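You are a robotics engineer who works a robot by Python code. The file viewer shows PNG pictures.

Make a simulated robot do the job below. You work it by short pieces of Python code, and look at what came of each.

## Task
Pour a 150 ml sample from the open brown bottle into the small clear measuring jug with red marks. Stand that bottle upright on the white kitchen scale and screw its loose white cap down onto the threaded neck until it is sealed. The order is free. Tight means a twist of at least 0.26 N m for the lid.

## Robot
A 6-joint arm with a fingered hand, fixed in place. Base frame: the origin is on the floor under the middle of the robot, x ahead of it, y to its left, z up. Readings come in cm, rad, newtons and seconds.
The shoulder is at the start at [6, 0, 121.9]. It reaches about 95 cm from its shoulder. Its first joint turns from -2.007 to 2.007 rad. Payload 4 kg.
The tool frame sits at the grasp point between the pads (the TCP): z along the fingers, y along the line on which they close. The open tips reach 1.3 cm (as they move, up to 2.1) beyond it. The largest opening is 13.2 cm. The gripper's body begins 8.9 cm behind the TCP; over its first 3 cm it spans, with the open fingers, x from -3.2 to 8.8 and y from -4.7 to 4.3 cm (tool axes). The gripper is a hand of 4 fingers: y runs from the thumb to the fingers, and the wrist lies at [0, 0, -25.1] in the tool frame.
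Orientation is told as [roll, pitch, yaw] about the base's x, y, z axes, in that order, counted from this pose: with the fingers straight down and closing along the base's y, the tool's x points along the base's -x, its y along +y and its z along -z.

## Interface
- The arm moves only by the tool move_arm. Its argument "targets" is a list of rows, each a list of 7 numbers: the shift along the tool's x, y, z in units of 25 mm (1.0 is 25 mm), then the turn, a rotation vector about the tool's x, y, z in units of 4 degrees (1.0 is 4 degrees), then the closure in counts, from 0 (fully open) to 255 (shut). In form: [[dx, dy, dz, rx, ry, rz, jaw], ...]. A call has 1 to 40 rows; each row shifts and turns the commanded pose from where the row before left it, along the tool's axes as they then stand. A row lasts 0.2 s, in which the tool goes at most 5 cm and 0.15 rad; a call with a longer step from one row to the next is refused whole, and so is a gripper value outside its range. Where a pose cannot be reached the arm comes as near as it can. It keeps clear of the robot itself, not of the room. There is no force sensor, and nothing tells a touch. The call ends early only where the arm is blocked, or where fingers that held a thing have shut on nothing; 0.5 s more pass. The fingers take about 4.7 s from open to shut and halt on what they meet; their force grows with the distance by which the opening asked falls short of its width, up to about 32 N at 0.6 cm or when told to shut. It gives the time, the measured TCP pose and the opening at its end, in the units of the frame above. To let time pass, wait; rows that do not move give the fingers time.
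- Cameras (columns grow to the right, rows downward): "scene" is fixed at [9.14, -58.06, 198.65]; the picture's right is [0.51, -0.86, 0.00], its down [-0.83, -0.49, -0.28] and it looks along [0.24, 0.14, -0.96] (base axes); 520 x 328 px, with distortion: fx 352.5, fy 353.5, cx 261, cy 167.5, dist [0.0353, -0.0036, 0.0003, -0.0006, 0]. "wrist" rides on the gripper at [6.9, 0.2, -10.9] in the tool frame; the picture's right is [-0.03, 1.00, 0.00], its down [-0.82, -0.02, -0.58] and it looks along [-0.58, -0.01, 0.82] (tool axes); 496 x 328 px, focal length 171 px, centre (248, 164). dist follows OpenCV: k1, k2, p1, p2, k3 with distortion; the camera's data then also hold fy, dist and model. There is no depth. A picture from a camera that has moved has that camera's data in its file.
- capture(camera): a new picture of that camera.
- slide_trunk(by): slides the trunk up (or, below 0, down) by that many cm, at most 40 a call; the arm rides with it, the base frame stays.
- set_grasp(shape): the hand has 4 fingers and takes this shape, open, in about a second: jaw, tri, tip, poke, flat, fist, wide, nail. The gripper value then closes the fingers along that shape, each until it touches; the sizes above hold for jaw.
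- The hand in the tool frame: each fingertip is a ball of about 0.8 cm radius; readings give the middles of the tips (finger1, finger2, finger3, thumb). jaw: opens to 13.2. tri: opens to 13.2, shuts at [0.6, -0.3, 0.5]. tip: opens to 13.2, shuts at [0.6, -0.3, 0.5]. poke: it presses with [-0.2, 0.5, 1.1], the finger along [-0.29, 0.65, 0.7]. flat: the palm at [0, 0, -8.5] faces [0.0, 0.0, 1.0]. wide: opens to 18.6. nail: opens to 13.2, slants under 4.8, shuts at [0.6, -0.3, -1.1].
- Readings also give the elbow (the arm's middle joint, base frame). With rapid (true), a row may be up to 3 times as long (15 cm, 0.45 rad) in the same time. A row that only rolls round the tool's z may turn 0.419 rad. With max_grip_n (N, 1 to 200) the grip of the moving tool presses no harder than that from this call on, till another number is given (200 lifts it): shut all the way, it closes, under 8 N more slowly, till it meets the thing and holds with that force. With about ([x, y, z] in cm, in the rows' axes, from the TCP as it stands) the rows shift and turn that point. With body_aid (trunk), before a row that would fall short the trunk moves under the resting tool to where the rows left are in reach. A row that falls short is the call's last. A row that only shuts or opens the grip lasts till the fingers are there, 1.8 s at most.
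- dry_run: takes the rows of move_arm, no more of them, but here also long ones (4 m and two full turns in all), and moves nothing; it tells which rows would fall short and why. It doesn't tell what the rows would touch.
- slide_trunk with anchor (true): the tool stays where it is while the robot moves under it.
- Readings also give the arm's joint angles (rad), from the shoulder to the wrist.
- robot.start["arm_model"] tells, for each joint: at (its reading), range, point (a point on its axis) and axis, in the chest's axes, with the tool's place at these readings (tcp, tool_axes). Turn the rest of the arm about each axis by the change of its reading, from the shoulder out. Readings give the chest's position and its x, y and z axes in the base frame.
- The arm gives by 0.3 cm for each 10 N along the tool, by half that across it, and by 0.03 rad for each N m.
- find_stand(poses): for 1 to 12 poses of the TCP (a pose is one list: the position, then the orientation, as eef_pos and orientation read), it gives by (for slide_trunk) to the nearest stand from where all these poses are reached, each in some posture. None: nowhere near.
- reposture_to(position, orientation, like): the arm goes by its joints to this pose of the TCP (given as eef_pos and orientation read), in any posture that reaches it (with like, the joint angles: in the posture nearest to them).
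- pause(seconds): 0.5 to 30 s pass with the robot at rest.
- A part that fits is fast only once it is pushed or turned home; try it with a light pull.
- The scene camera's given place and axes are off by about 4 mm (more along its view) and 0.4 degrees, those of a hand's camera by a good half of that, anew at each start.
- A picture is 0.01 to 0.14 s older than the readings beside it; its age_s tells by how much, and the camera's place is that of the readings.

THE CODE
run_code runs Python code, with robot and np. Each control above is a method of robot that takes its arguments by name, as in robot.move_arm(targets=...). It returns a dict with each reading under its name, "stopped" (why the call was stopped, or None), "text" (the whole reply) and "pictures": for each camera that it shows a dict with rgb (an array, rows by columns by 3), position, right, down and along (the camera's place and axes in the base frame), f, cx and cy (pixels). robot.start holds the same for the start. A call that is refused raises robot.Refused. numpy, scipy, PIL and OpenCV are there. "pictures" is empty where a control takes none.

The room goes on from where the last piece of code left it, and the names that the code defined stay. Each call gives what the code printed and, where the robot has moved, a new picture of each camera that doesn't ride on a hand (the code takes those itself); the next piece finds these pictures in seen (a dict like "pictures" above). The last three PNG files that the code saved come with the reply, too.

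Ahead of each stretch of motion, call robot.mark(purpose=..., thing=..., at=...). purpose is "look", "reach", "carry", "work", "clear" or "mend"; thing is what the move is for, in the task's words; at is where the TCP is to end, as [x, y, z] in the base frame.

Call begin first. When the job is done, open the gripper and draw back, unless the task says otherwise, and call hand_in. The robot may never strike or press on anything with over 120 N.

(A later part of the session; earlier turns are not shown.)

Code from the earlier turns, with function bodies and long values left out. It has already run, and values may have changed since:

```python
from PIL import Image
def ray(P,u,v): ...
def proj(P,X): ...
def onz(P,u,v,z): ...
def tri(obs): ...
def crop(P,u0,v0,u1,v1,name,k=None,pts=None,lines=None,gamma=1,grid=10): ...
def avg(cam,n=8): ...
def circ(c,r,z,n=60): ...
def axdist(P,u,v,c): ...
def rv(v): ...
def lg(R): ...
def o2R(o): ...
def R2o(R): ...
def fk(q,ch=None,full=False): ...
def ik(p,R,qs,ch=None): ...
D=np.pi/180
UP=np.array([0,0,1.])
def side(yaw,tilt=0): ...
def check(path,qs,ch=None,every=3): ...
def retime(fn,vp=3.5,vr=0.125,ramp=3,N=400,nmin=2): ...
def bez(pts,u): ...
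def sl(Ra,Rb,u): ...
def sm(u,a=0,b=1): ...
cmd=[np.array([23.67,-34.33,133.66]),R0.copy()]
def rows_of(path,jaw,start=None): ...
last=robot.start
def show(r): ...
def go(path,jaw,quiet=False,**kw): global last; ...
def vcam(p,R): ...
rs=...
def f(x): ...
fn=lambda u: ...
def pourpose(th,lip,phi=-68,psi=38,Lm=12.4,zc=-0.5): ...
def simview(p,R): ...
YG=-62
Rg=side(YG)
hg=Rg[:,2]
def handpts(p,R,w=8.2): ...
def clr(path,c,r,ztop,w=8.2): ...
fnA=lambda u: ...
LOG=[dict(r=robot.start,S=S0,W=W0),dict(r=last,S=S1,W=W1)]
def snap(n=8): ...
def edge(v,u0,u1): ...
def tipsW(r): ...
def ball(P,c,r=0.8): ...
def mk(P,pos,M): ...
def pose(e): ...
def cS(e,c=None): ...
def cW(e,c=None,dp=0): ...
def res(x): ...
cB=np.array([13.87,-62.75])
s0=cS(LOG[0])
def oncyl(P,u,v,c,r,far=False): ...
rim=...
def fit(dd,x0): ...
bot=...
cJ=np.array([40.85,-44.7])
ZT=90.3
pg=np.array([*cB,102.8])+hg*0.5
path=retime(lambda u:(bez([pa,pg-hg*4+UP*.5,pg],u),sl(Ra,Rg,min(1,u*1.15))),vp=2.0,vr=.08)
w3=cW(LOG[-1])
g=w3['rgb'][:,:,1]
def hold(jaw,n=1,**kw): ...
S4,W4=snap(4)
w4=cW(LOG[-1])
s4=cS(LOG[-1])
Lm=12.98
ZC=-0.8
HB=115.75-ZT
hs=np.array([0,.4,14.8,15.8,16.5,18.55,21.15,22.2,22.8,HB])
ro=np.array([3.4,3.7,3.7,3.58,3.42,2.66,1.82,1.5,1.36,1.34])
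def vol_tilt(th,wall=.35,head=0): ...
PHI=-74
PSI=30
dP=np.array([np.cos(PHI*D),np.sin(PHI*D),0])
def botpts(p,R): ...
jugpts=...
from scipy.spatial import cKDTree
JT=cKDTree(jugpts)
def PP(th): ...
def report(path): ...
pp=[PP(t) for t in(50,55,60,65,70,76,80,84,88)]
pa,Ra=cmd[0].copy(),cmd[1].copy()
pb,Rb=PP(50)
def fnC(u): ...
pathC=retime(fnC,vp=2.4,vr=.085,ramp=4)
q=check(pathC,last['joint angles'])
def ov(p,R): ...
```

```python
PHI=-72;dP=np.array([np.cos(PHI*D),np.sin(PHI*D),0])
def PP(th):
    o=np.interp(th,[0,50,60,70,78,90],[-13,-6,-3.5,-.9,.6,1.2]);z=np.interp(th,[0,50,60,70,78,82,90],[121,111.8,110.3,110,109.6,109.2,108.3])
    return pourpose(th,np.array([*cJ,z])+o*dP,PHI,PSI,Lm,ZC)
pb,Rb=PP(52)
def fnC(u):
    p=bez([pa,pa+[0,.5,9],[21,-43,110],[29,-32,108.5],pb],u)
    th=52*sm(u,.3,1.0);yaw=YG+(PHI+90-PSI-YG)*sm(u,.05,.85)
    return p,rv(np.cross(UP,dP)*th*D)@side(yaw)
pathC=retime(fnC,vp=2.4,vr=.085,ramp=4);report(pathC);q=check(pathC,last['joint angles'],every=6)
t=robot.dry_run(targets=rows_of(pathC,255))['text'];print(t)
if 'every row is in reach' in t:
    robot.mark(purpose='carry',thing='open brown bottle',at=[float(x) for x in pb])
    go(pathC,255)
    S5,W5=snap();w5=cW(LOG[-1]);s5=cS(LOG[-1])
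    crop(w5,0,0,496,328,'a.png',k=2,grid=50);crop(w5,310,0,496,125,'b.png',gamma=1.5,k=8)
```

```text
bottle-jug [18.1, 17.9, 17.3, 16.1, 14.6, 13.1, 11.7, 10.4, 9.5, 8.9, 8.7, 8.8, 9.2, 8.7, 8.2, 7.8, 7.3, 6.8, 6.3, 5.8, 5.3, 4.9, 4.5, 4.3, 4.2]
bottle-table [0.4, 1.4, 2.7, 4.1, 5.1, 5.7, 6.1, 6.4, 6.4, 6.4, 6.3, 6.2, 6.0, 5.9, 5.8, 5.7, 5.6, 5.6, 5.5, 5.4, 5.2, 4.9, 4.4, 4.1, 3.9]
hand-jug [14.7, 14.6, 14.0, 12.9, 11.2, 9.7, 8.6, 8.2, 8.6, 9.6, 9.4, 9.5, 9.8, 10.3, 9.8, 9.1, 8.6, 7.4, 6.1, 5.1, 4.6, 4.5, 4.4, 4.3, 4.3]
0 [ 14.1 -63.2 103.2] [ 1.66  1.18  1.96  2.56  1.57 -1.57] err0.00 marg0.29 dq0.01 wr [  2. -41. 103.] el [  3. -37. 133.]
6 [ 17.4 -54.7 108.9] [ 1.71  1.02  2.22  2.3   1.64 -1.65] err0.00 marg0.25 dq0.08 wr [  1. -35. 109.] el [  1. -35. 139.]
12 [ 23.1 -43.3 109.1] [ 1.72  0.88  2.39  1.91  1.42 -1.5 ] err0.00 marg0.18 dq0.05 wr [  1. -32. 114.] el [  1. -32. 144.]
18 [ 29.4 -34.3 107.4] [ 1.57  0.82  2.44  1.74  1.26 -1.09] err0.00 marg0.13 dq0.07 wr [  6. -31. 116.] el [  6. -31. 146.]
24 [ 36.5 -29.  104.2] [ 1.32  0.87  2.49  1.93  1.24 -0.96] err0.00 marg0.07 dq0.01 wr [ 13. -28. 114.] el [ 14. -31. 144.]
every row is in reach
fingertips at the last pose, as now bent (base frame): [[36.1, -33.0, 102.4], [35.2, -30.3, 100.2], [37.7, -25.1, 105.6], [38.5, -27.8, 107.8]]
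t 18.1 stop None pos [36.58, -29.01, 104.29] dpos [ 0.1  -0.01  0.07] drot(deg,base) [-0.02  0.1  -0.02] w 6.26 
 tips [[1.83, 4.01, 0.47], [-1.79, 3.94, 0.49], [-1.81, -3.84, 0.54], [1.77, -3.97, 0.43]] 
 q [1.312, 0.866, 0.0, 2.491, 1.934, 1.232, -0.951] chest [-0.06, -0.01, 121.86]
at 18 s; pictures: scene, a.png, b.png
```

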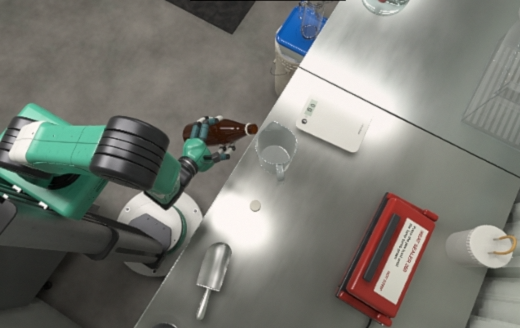

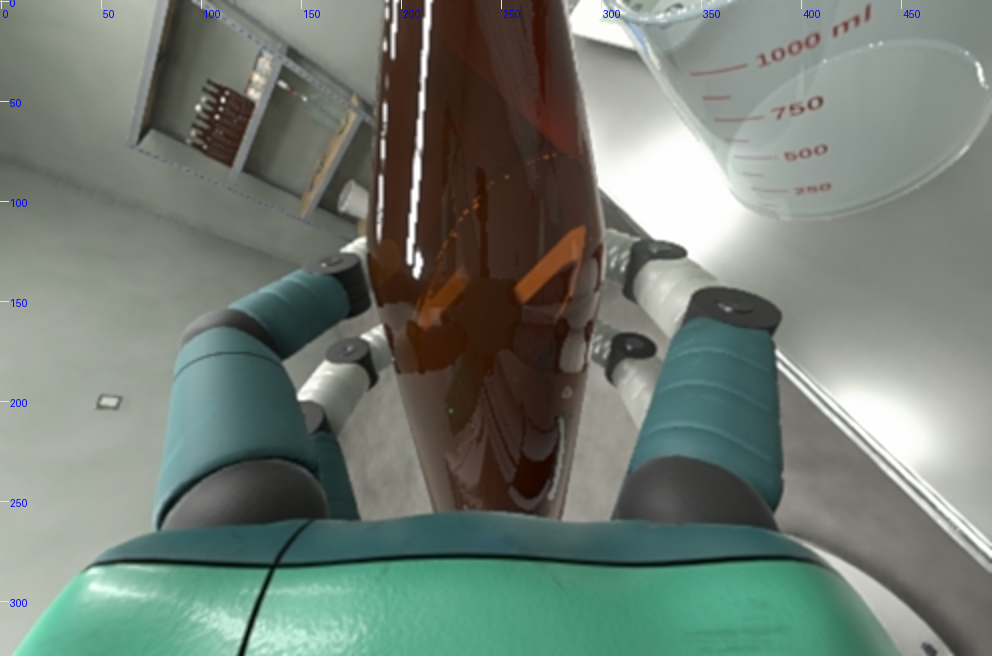

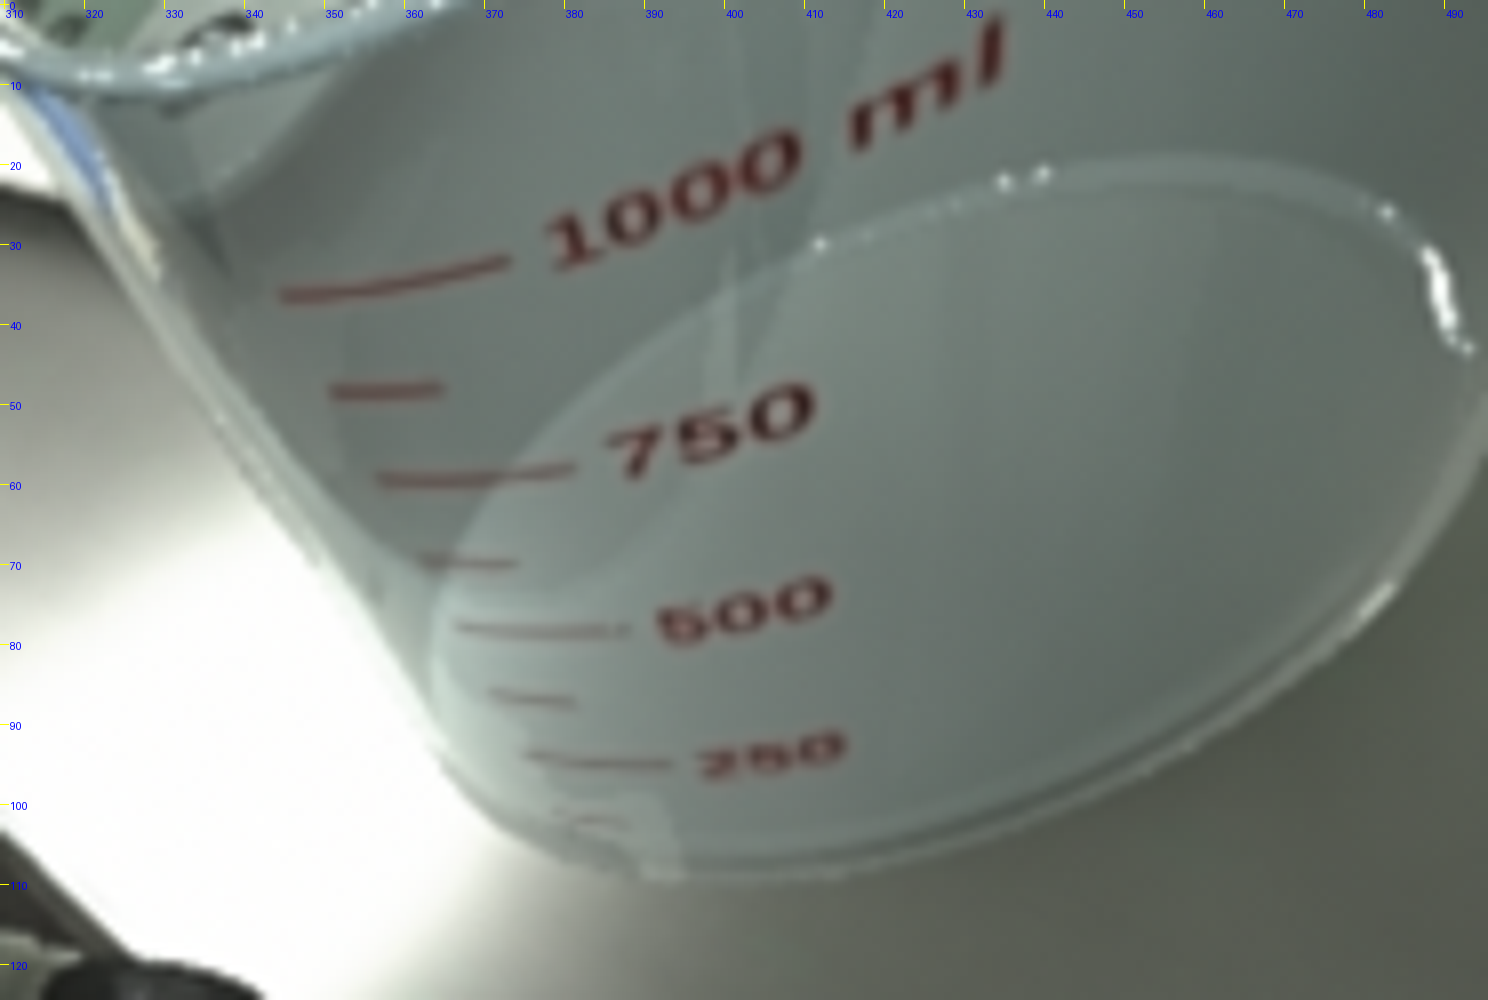

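```python
TH=52.
def tilt(th,vr=.05,ramp=2,quiet=False,nmin=1):
    global TH
    t0=TH;path=retime(lambda u:PP(t0+(th-t0)*u),vp=1.5,vr=vr,ramp=ramp,N=40,nmin=nmin);TH=th
    return go(path,255,quiet=quiet)
robot.mark(purpose='work',thing='pour 150 ml from the brown bottle into the measuring jug',at=[float(x) for x in PP(86)[0]])
tilt(71)
S6,W6=snap();w6=cW(LOG[-1]);s6=cS(LOG[-1])
crop(w6,0,0,496,328,'a.png',k=2,grid=50);crop(w6,310,0,496,110,'b.png',gamma=1.5,k=8)
p,R=pose(LOG[-1]);t=np.linspace(0,6.3,40)
crop(s6,215,95,315,190,'c.png',lines=[proj(s6,p+np.stack([np.full(40,x),r*np.cos(t),ZC+r*np.sin(t)],1)@R.T) for x,r in((Lm,1.34),)])
```

```text
t 20.1 stop None pos [37.6, -31.95, 106.58] dpos [ 0.19 -0.09  0.  ] drot(deg,base) [-0.05  0.28 -0.15] w 6.26 
 tips [[1.83, 4.01, 0.47], [-1.79, 3.94, 0.49], [-1.81, -3.84, 0.54], [1.77, -3.97, 0.43]] 
 q [1.302, 0.745, 0.0, 2.295, 1.658, 1.063, -0.265] chest [-0.07, -0.02, 121.85]
at 20 s; pictures: scene, a.png, b.png, c.png
```

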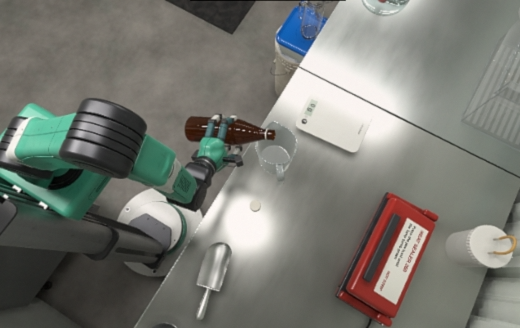

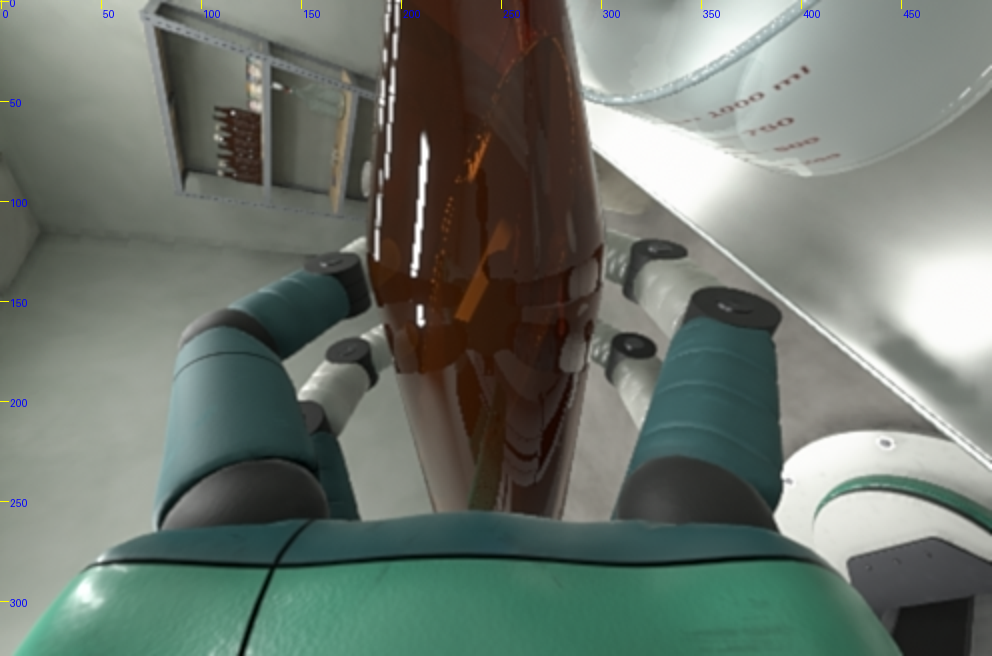

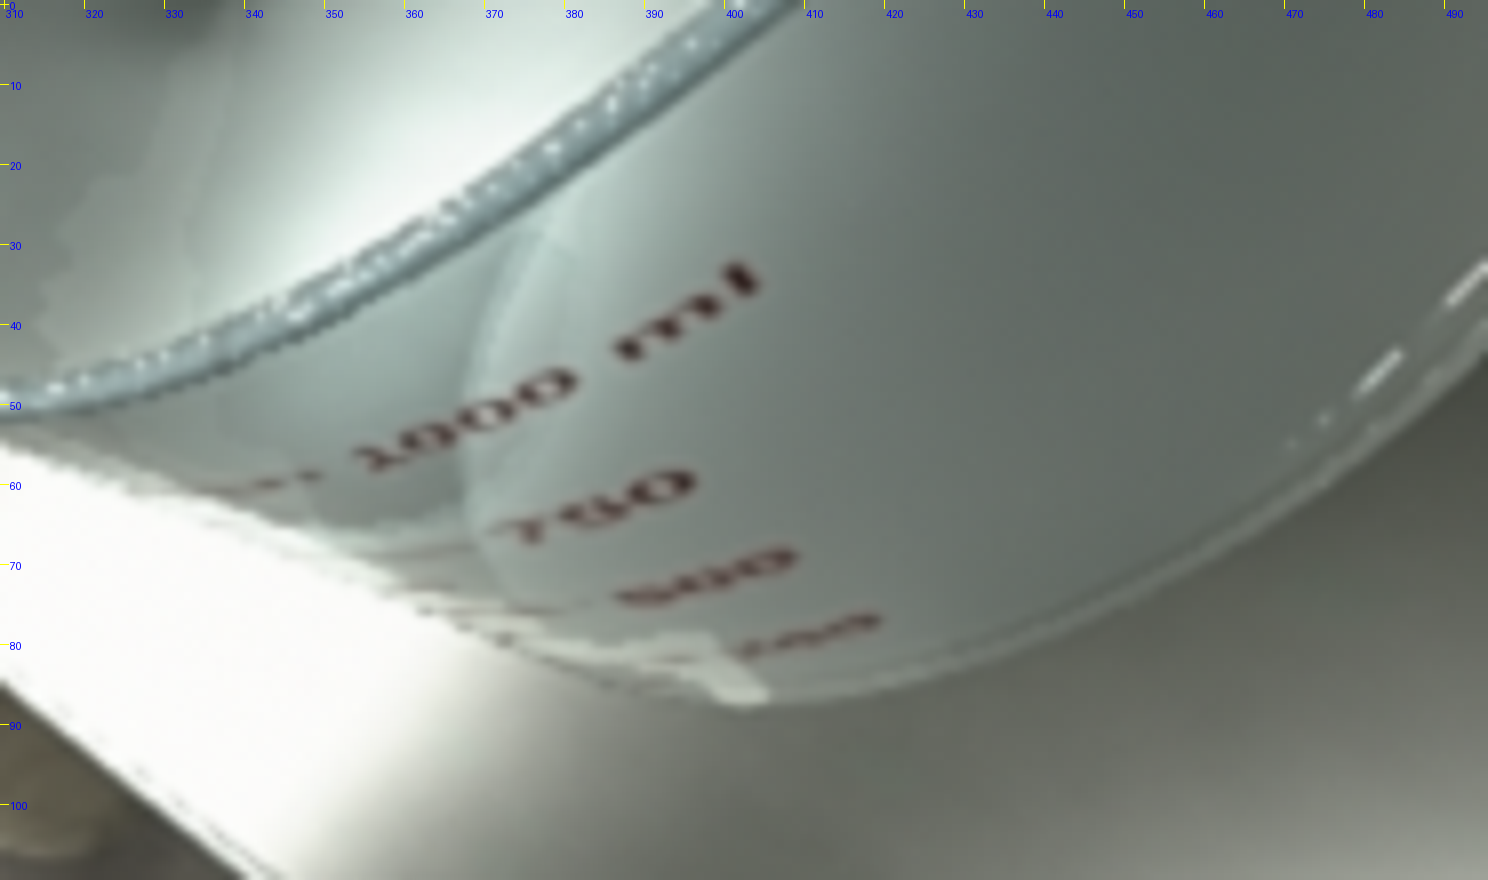

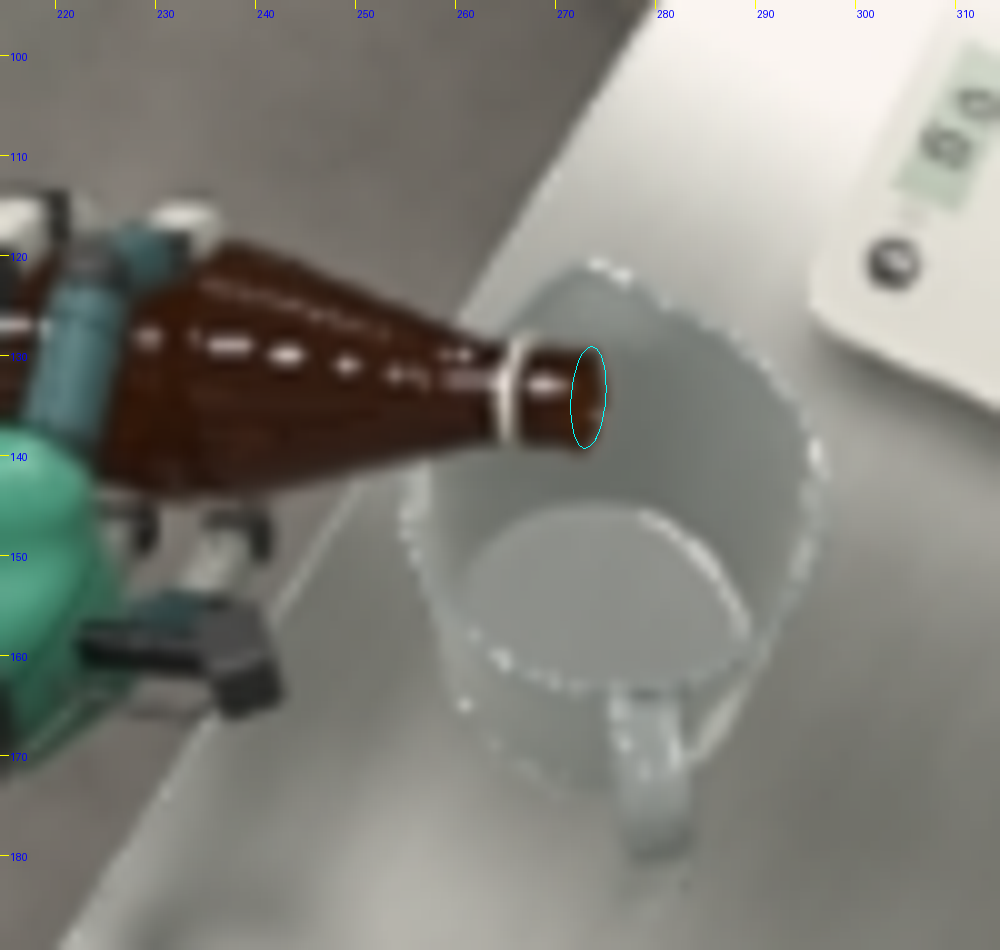

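```python
T8=lambda x,y:(310+x/8-.5,y/8-.5)
feat={'l':((990,52),(740,281)),'1000 last0':((772,160),(552,386)),'1000 first0':((634,219),(428,438)),'750 0':((783,413),(665,487)),'500 0':((803,598),(770,560)),'500 5':((682,626),(645,596)),'250 0':((821,748),(857,624)),'250 5':((772,757),(808,637))}
for k,(a,b) in feat.items():
    X,e=tri([(w5,*T8(*a)),(w6,*T8(*b))]);print(k,X,e,'r',np.linalg.norm(X[:2]-cJ).round(2))
rim5=[T8(*x) for x in[(40,62),(100,78),(170,77),(260,58),(350,33),(430,8)]]
rim6=[T8(*x) for x in[(10,405),(110,392),(220,353),(330,297),(450,228),(570,150),(680,68),(745,15)]]
bot5=[T8(*x) for x in[(432,660),(452,550),(520,455),(620,365),(720,293),(820,238),(950,190),(1080,160),(1200,152),(1310,168),(1400,210)]]
bot5n=[T8(*x) for x in[(520,838),(600,870),(720,882),(860,872),(1000,835),(1150,772),(1290,685),(1400,588),(1480,460)]]
bot6=[T8(*x) for x in[(462,460),(475,340),(515,250),(480,560)]]
bot6n=[T8(*x) for x in[(660,697),(760,706),(880,692),(1020,650),(1160,588),(1300,502),(1440,395)]]
JR=fit([(s0,rs[:8]),rim[1],rim[2],rim[3],(w5,rim5),(w6,rim6)],[40,-44.6,105,5.5])
JR2=fit([(w5,rim5),(w6,rim6),rim[2]],[40,-44.6,105,5.5])
JB=fit([(w5,bot5),(w6,bot6),(w5,bot5n),(w6,bot6n)],[40,-44.6,91,4.5])
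JB2=fit([(w5,bot5),(w6,bot6),(w5,bot5n),(w6,bot6n),bot[0],bot[2]],[40,-44.6,91,4.5])
```

```text
l [ 36.19 -41.61 102.08] [0.03, 0.03] r 5.59
1000 last0 [ 36.8  -40.81 102.06] [0.02, 0.02] r 5.62
1000 first0 [ 37.35 -40.28 102.04] [0.04, 0.04] r 5.64
750 0 [ 37.01 -40.86  99.41] [0.03, 0.03] r 5.43
500 0 [ 37.17 -40.99  96.59] [0.02, 0.02] r 5.23
500 5 [ 37.84 -40.36  96.58] [0.04, 0.04] r 5.28
250 0 [ 37.31 -41.11  93.57] [0.02, 0.02] r 5.04
250 5 [ 37.62 -40.85  93.51] [0.02, 0.02] r 5.03
[ 41.06 -44.72 104.43   5.92] [ 0.11  0.17  0.07  0.01 -0.12 -0.28 -0.53 -0.23  0.09  0.09  0.26  0.29
  0.01 -0.02 -0.15  0.03 -0.26  0.15 -0.09 -0.23 -0.3  -0.29 -0.23 -0.2
 -0.09 -0.14 -0.07 -0.17  0.06  0.02  0.2   0.08 -0.01  0.11  0.17  0.08
  0.02  0.1   0.03  0.08  0.11  0.09  0.11  0.15 -0.    0.01 -0.01 -0.05
 -0.05 -0.04 -0.04 -0.05]
[ 41.24 -44.65 104.38   5.9 ] [-0.05  0.01  0.05  0.05  0.09  0.14 -0.01  0.03  0.02  0.01  0.02  0.05
  0.06  0.06 -0.12 -0.22 -0.26 -0.21 -0.12 -0.05  0.07  0.01  0.04 -0.1
  0.06 -0.02]
[ 41.22 -44.74  90.01   5.04] [-0.2   0.01 -0.   -0.05  0.02  0.07  0.04  0.04  0.01 -0.04 -0.1  -0.06
  0.05  0.02 -0.04 -0.01  0.02 -0.    0.04  0.02  0.02  0.02  0.03 -0.01
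  0.03  0.04  0.03 -0.01 -0.02 -0.06 -0.05]
[ 41.02 -44.65  90.21   4.92] [-0.07  0.16  0.16  0.11  0.17  0.21  0.17  0.15  0.1   0.03 -0.04  0.05
  0.2   0.18  0.04  0.06  0.07  0.03  0.05  0.02  0.02  0.02  0.03 -0.
  0.04  0.03  0.   -0.04 -0.06 -0.09 -0.08 -0.12 -0.09 -0.01 -0.   -0.13
 -0.06 -0.31 -0.29 -0.21 -0.16 -0.13 -0.15 -0.21 -0.09]
at 20 s; pictures: none, as the robot has not moved
```

```python
cJm=np.array([41.18,-44.7])
rin=lambda z:4.9+(z-91.9)*.066
zz=np.linspace(90.2,104,500);VV=np.cumsum(np.pi*rin(zz)**2)*(zz[1]-zz[0]);VV+=250-np.interp(93.54,zz,VV)
zV=lambda V:np.interp(V,VV,zz);print([round(zV(v),2) for v in(0,125,150,250,500,750,1000)])
tilt(80,vr=.025)
def look(n=4,Vs=(),gam=1.3):
    snap(n);w=cW(LOG[-1]);s=cS(LOG[-1]);L=[circ(cJm,rin(zV(v)),zV(v),120) for v in Vs]
    crop(w,170,0,496,130,'a.png',gamma=gam,k=4,lines=[proj(w,l) for l in L]);crop(s,240,110,310,185,'b.png',k=10)
    print('tilt',np.arccos(pose(LOG[-1])[1][2,0])/D);return w,s
w7,s7=look()
```

```text
[np.float64(90.23), np.float64(91.92), np.float64(92.25), np.float64(93.54), np.float64(96.59), np.float64(99.42), np.float64(102.06)]
t 22.0 stop None pos [37.71, -32.93, 107.89] dpos [-0.02 -0.08 -0.14] drot(deg,base) [0.32 0.06 0.07] w 6.2 
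 tips [[1.81, 4.08, 0.46], [-1.8, 4.14, 0.53], [-1.81, -3.84, 0.54], [1.77, -3.97, 0.43]] 
 q [1.302, 0.723, 0.0, 2.19, 1.494, 1.059, 0.065] chest [-0.06, -0.01, 121.85]
tilt 80.32059731887843
at 22 s; pictures: scene, a.png, b.png
```

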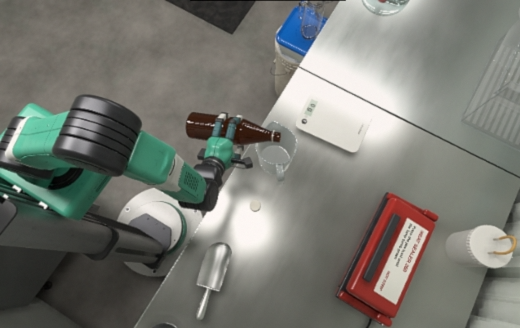

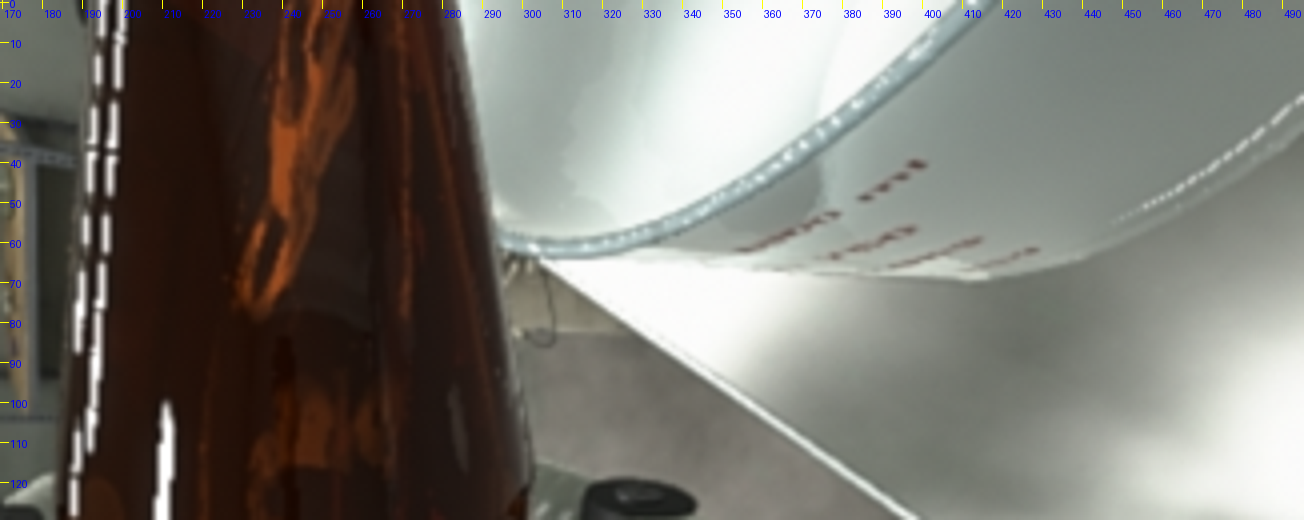

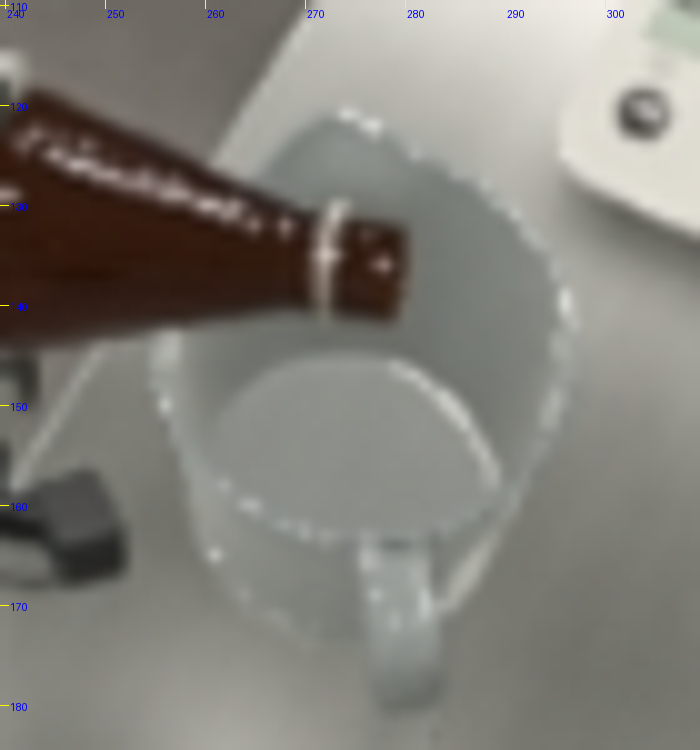

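```python
def bedges(P):
    global g
    g=P['rgb'][:,:,1]
    return [(v,round(edge(v,a,a+22),1),round(edge(v,b,b+22),1)) for v,a,b in((5,176,272),(60,172,283),(100,170,290),(215,190,278),(245,200,272))]
for e in LOG[4:]: print(bedges(e['W']))
tilt(82,vr=.015)
w8,s8=look();print(bedges(w8))
```

```text
[(5, np.float64(196.5), np.float64(282.3)), (60, np.float64(189.2), np.float64(289.6)), (100, np.float64(187.5), np.float64(299.3)), (215, np.float64(203.8), np.float64(280.5)), (245, np.float64(212.5), np.float64(281.6))]
[(5, np.float64(194.5), np.float64(285.6)), (60, np.float64(190.9), np.float64(293.1)), (100, np.float64(188.9), np.float64(306.1)), (215, np.float64(204.5), np.float64(288.5)), (245, np.float64(213.2), np.float64(283.3))]
[(5, np.float64(196.0), np.float64(283.4)), (60, np.float64(191.1), np.float64(293.3)), (100, np.float64(190.1), np.float64(297.4)), (215, np.float64(204.5), np.float64(288.5)), (245, np.float64(213.5), np.float64(283.3))]
[(5, np.float64(196.0), np.float64(284.5)), (60, np.float64(192.0), np.float64(292.3)), (100, np.float64(176.6), np.float64(296.2)), (215, np.float64(205.2), np.float64(289.2)), (245, np.float64(213.3), np.float64(283.7))]
t 24.0 stop None pos [37.74, -32.91, 108.36] dpos [-0.01 -0.01  0.08] drot(deg,base) [ 0.12 -0.07 -0.04] w 6.19 
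 tips [[1.81, 4.08, 0.46], [-1.8, 4.14, 0.53], [-1.81, -3.84, 0.54], [1.77, -3.97, 0.43]] 
 q [1.304, 0.716, 0.0, 2.175, 1.463, 1.063, 0.127] chest [-0.07, 0.0, 121.86]
tilt 82.08320909605301
[(5, np.float64(196.0), np.float64(284.7)), (60, np.float64(192.0), np.float64(291.6)), (100, np.float64(190.4), np.float64(301.2)), (215, np.float64(205.2), np.float64(289.3)), (245, np.float64(213.4), np.float64(283.8))]
at 24 s; pictures: scene, a.png, b.png
```

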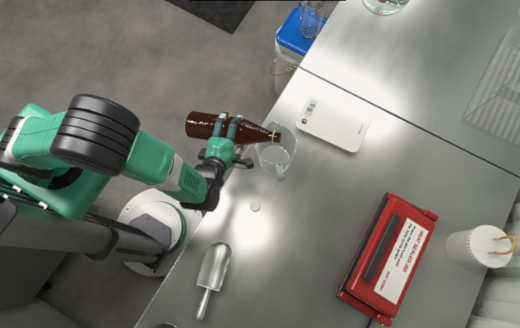

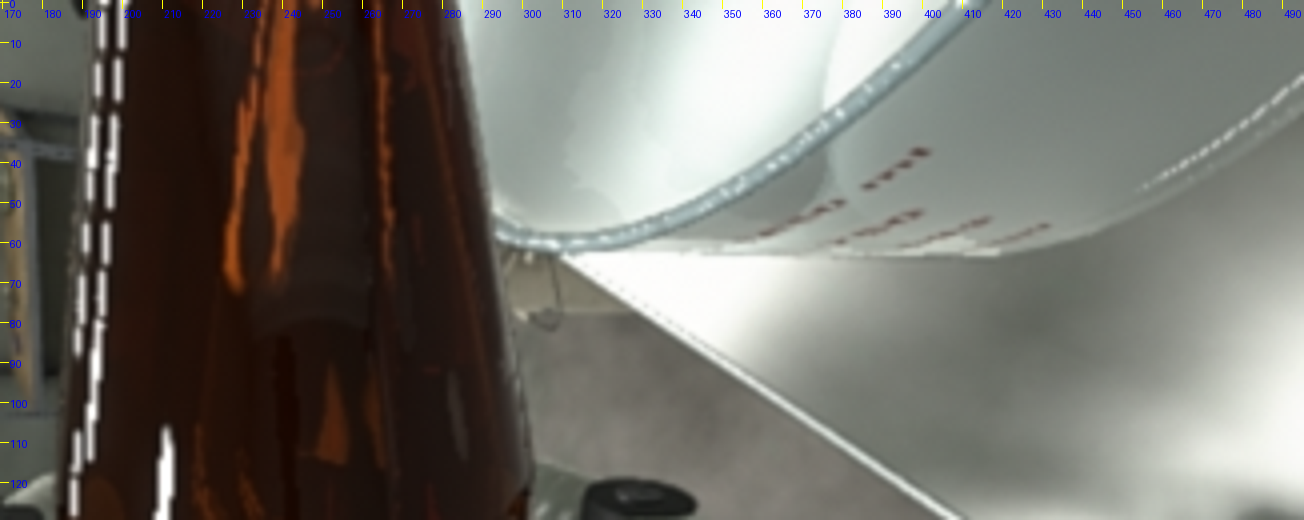

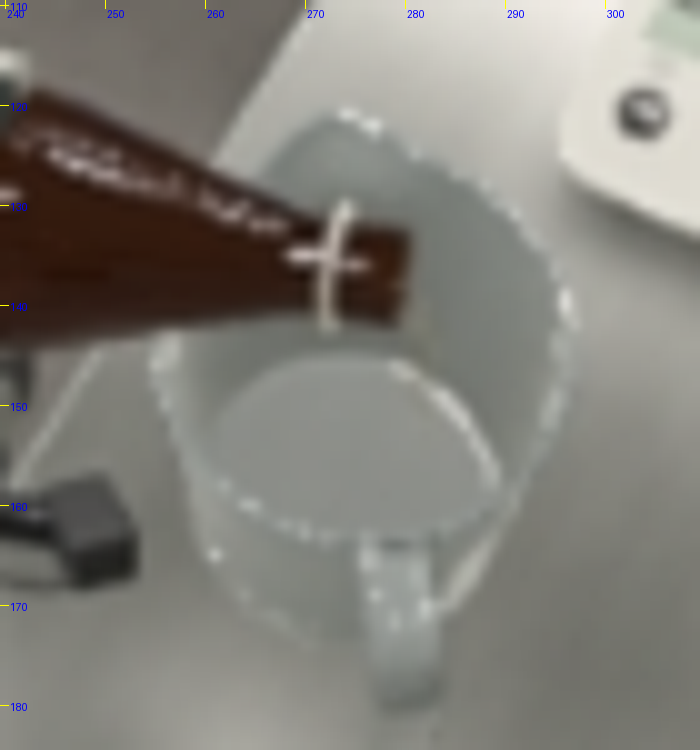

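```python
tilt(83.5,vr=.012)
w9,s9=look(n=2)
```

```text
t 27.0 stop None pos [37.89, -32.95, 108.42] dpos [ 0.13  0.01 -0.04] drot(deg,base) [ 0.17 -0.05  0.13] w 6.19 
 tips [[1.81, 4.08, 0.46], [-1.8, 4.14, 0.53], [-1.81, -3.84, 0.54], [1.77, -3.97, 0.43]] 
 q [1.302, 0.716, 0.0, 2.162, 1.442, 1.068, 0.171] chest [-0.06, -0.04, 121.86]
tilt 83.60971238130341
at 27 s; pictures: scene, a.png, b.png
```

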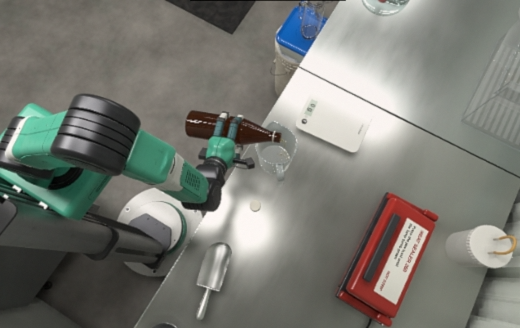

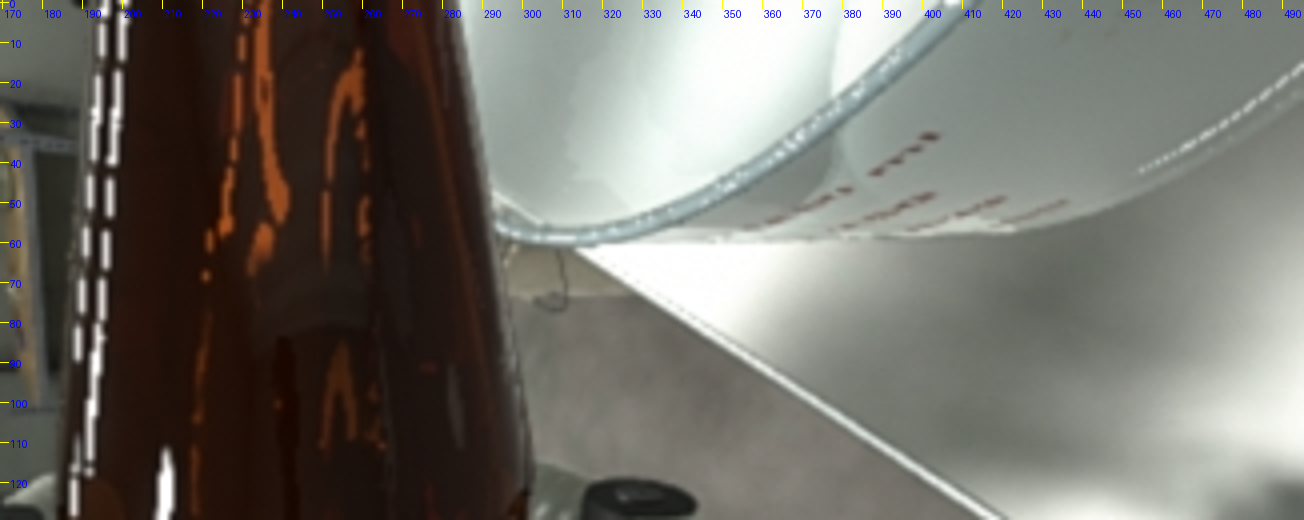

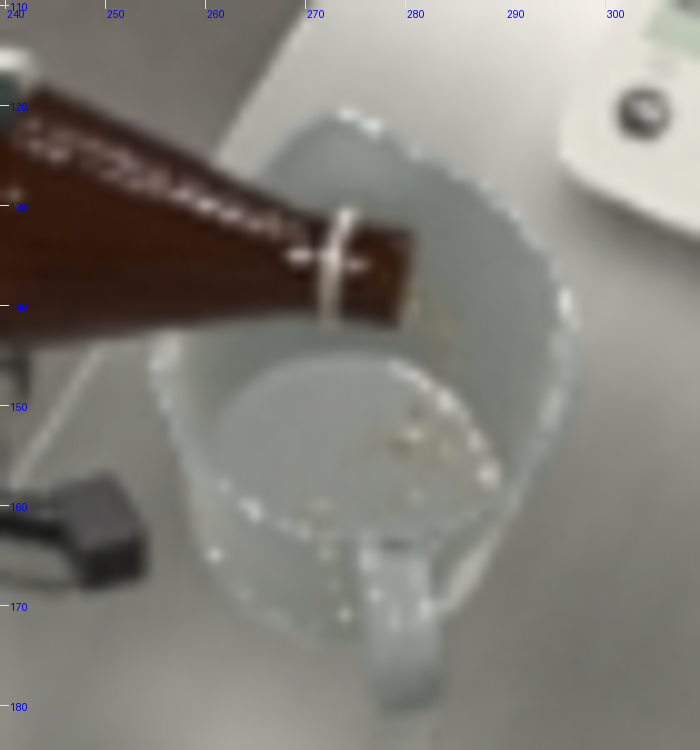

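```python
def PP(th):
    o=np.interp(th,[0,50,60,70,78,83.5,90],[-13,-6,-3.5,-.9,.6,.875,.6]);z=np.interp(th,[0,50,60,70,78,82,90],[121,111.8,110.3,110,109.6,109.2,108.3])
    return pourpose(th,np.array([*cJ,z])+o*dP,PHI,PSI,Lm,ZC)
tilt(84.5,vr=.012)
def wait(s):
    global last
    last=robot.pause(seconds=s);print('t',last['time'])
wait(2)
w10,s10=look(n=2)
```

```text
t 31.5 stop None pos [37.73, -32.97, 108.61] dpos [-0.02 -0.06  0.04] drot(deg,base) [-0.02  0.06 -0.  ] w 6.19 
 tips [[1.81, 4.08, 0.46], [-1.8, 4.14, 0.53], [-1.81, -3.84, 0.54], [1.77, -3.97, 0.43]] 
 q [1.3, 0.709, 0.0, 2.157, 1.426, 1.066, 0.204] chest [-0.07, 0.0, 121.86]
t 33.5
tilt 84.47911852851706
at 34 s; pictures: scene, a.png, b.png
```

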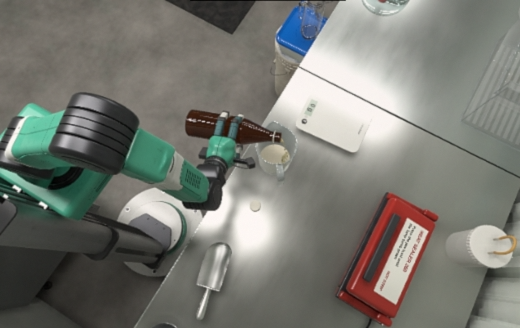

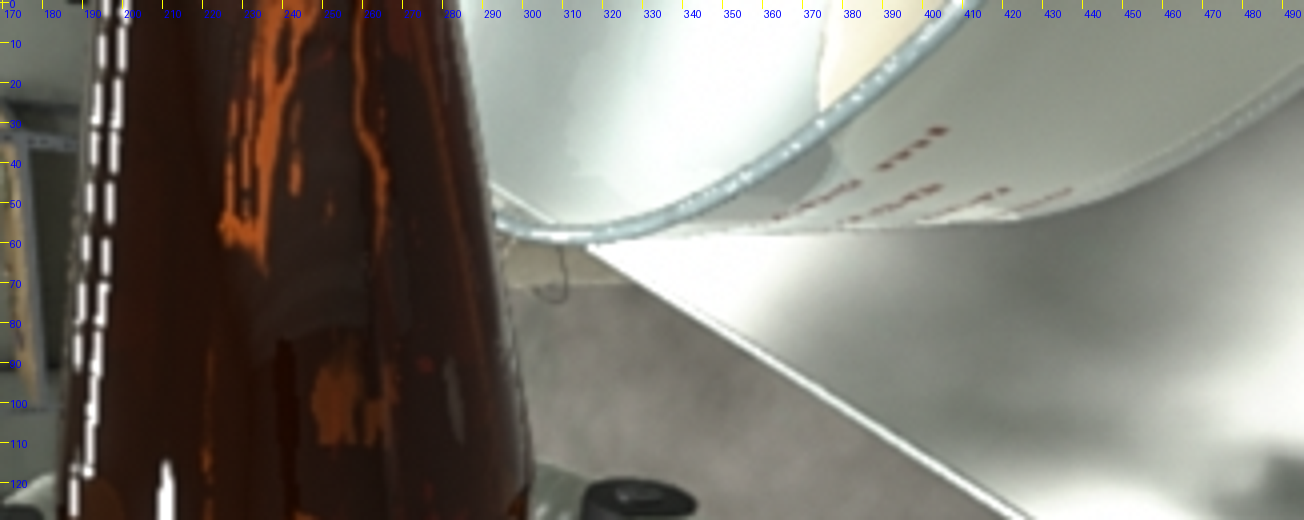

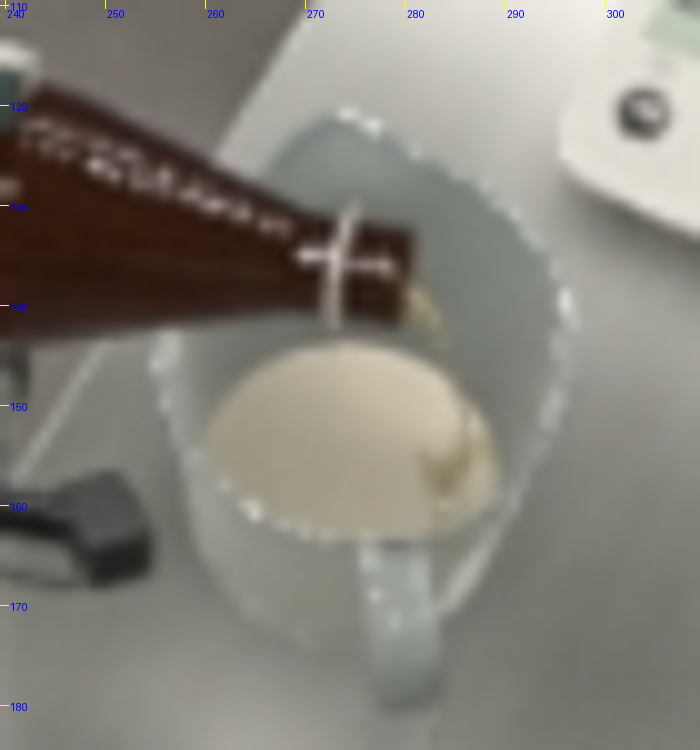

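```python
from scipy.optimize import brentq
from scipy.ndimage import map_coordinates
def wallz(P,u,v,far=True):
    z=92
    for i in range(8): z=oncyl(P,u,v,cJm,rin(z),far)[2]
    return z
def levelprof(P,azs,ch=lambda a:a[:,:,0]-a[:,:,2],zs=np.arange(89,95,.05)):
    im=ch(P['rgb'].astype(float));out=[]
    for z in zs:
        X=np.stack([cJm[0]+rin(z)*np.cos(azs*D),cJm[1]+rin(z)*np.sin(azs*D),np.full(len(azs),z)],1);uv=proj(P,X)
        out.append(map_coordinates(im,[uv[:,1],uv[:,0]],order=1,mode='nearest').mean())
    return zs,np.array(out)
def half(zs,y):
    g=-np.gradient(y);i=g.argmax();m=(np.abs(zs-zs[i])<1.0)&(g>.3*g[i]);return round(float((g[m]@zs[m])/g[m].sum()),2)
lum=lambda a:a.mean(2)
for nm,w in(('w7',w7),('w8',w8),('w9',w9),('w10',w10)):
    print(nm,[(v,np.round(np.degrees(np.arctan2(*(oncyl(w,376,v,cJm,4.8,True)[:2]-cJm)[::-1])))) for v in(2,10,20)])
print('empty scene',half(*levelprof(s7,np.arange(0,70,3),lum,np.arange(87,94,.05))))
for w in(w7,w8,w9): print('empty wrist',half(*levelprof(w,np.arange(50,64,1),lum,np.arange(89,92,.05))))
print('scene',half(*levelprof(s10,np.arange(10,70,3),lum,np.arange(88,95,.05))),'wrist',half(*levelprof(w10,np.arange(52,66,1))))
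snap(2);w=cW(LOG[-1]);s=cS(LOG[-1])
print('scene',half(*levelprof(s,np.arange(10,70,3),lum,np.arange(88,95,.05))),'wrist',half(*levelprof(w,np.arange(52,66,1))))
def sat(P,k=5):
    Q=dict(P);a=P['rgb'].astype(float);m=a.mean(2,keepdims=True);Q['rgb']=np.clip(m*.85+(a-m)*k,0,255);return Q
L=[circ(cJm,rin(zV(v)),zV(v),120) for v in (0,150)]
crop(sat(w),350,0,496,70,'a.png',k=10,lines=[proj(w,l) for l in L]);crop(s,240,110,310,185,'b.png',k=10)
```

```text
w7 [(2, np.float64(13.0)), (10, np.float64(19.0)), (20, np.float64(28.0))]
w8 [(2, np.float64(20.0)), (10, np.float64(26.0)), (20, np.float64(36.0))]
w9 [(2, np.float64(25.0)), (10, np.float64(32.0)), (20, np.float64(42.0))]
w10 [(2, np.float64(27.0)), (10, np.float64(34.0)), (20, np.float64(44.0))]
empty scene 90.05
empty wrist 90.37
empty wrist 90.59
empty wrist 90.62
scene 90.74 wrist 89.95
scene 91.18 wrist 91.72
at 37 s; pictures: a.png, b.png
```

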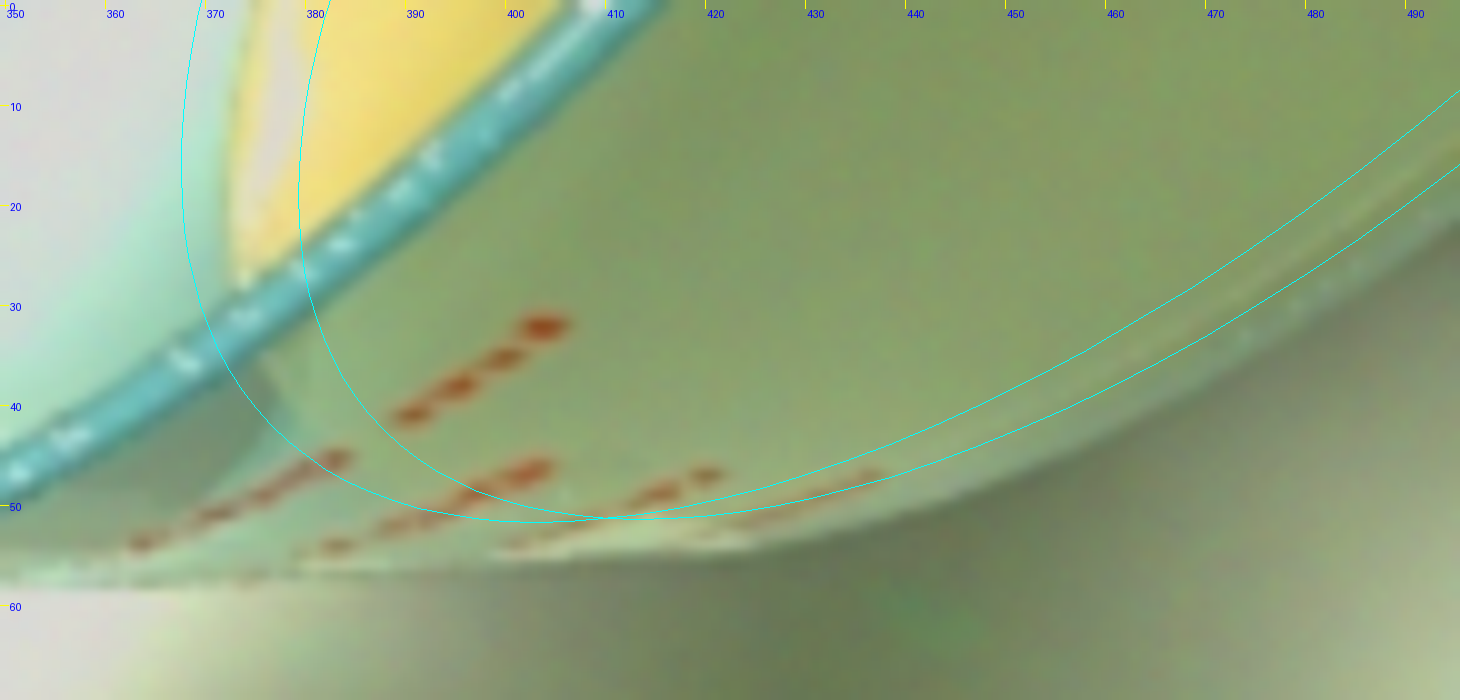

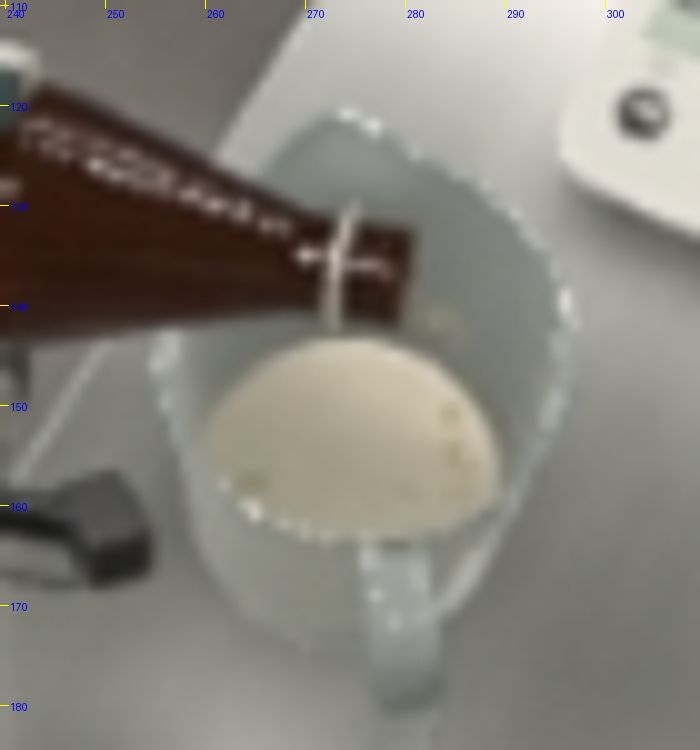

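```python
FE={k:tri([(w5,*T8(*a)),(w6,*T8(*b))])[0] for k,(a,b) in feat.items()}
def fixl(w):
    u,v=proj(w,FE['l'])[0];a=w['rgb'].astype(float);red=a[:,:,0]-a[:,:,1]
    c=np.array([u,v])
    for rad in(4,3,3,3):
        U,V=np.meshgrid(np.arange(round(c[0])-rad,round(c[0])+rad+1),np.arange(round(c[1])-2,round(c[1])+3))
        x=red[V,U];x=np.clip(x-np.median(x)-.35*(x.max()-np.median(x)),0,None);c=np.array([(x*U).sum(),(x*V).sum()])/x.sum()
    Q=dict(w);Q['cx']=w['cx']+c[0]-u;Q['cy']=w['cy']+c[1]-v;return Q,(c-[u,v]).round(1)
def level(n=2):
    snap(n);w,o=fixl(cW(LOG[-1]));s=cS(LOG[-1])
    a=half(*levelprof(s,np.arange(10,70,3),lum,np.arange(88,95,.05)))+.18
    az=np.arange(0,90,1.);uv=proj(w,np.stack([cJm[0]+4.9*np.cos(az*D),cJm[1]+4.9*np.sin(az*D),az*0+92],1));az=az[(uv[:,1]>2)&(uv[:,1]<22)]
    b=half(*levelprof(w,az,zs=np.arange(a-.6,a+1,.05)))
    print('scene z %.2f V %.0f | wrist z %.2f V %.0f'%(a,np.interp(a,zz,VV),b,np.interp(b,zz,VV)),o);return w,s
for w in (w7,w8,w9):
    w,o=fixl(w);print('empty',half(*levelprof(w,np.arange(28,44,1.),lum,np.arange(89,92,.05))),o)
level()
tilt(85.9,vr=.012)
for i in range(4):
    wait(2);w,s=level(1)
crop(sat(w,4),350,0,496,70,'a.png',k=10,lines=[proj(w,l) for l in L]);crop(s,240,110,310,185,'b.png',k=10)
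```

```text
empty 90.65 [1.2 2.5]
empty 90.22 [-3.3  4.5]
empty 90.16 [-3.3  2.3]
scene z 91.49 V 93 | wrist z 91.85 V 120 [0.8 2.1]
t 41.8 stop None pos [37.6, -32.68, 108.74] dpos [-0.13  0.17  0.01] drot(deg,base) [-0.1  -0.14 -0.05] w 6.19 
 tips [[1.81, 4.08, 0.46], [-1.8, 4.14, 0.53], [-1.81, -3.84, 0.54], [1.77, -3.97, 0.43]] 
 q [1.302, 0.709, 0.0, 2.154, 1.41, 1.072, 0.236] chest [-0.06, -0.01, 121.86]
t 43.8
scene z 91.96 V 128 | wrist z 92.18 V 145 [-0.9 -2.2]
t 45.9
scene z 92.14 V 142 | wrist z 92.28 V 152 [-0.9 -0.2]
t 47.9
scene z 92.25 V 150 | wrist z 92.16 V 143 [-1.7  5.4]
t 49.9
scene z 92.31 V 155 | wrist z 92.19 V 145 [-2.5 -1.1]
at 50 s; pictures: scene, a.png, b.png
```

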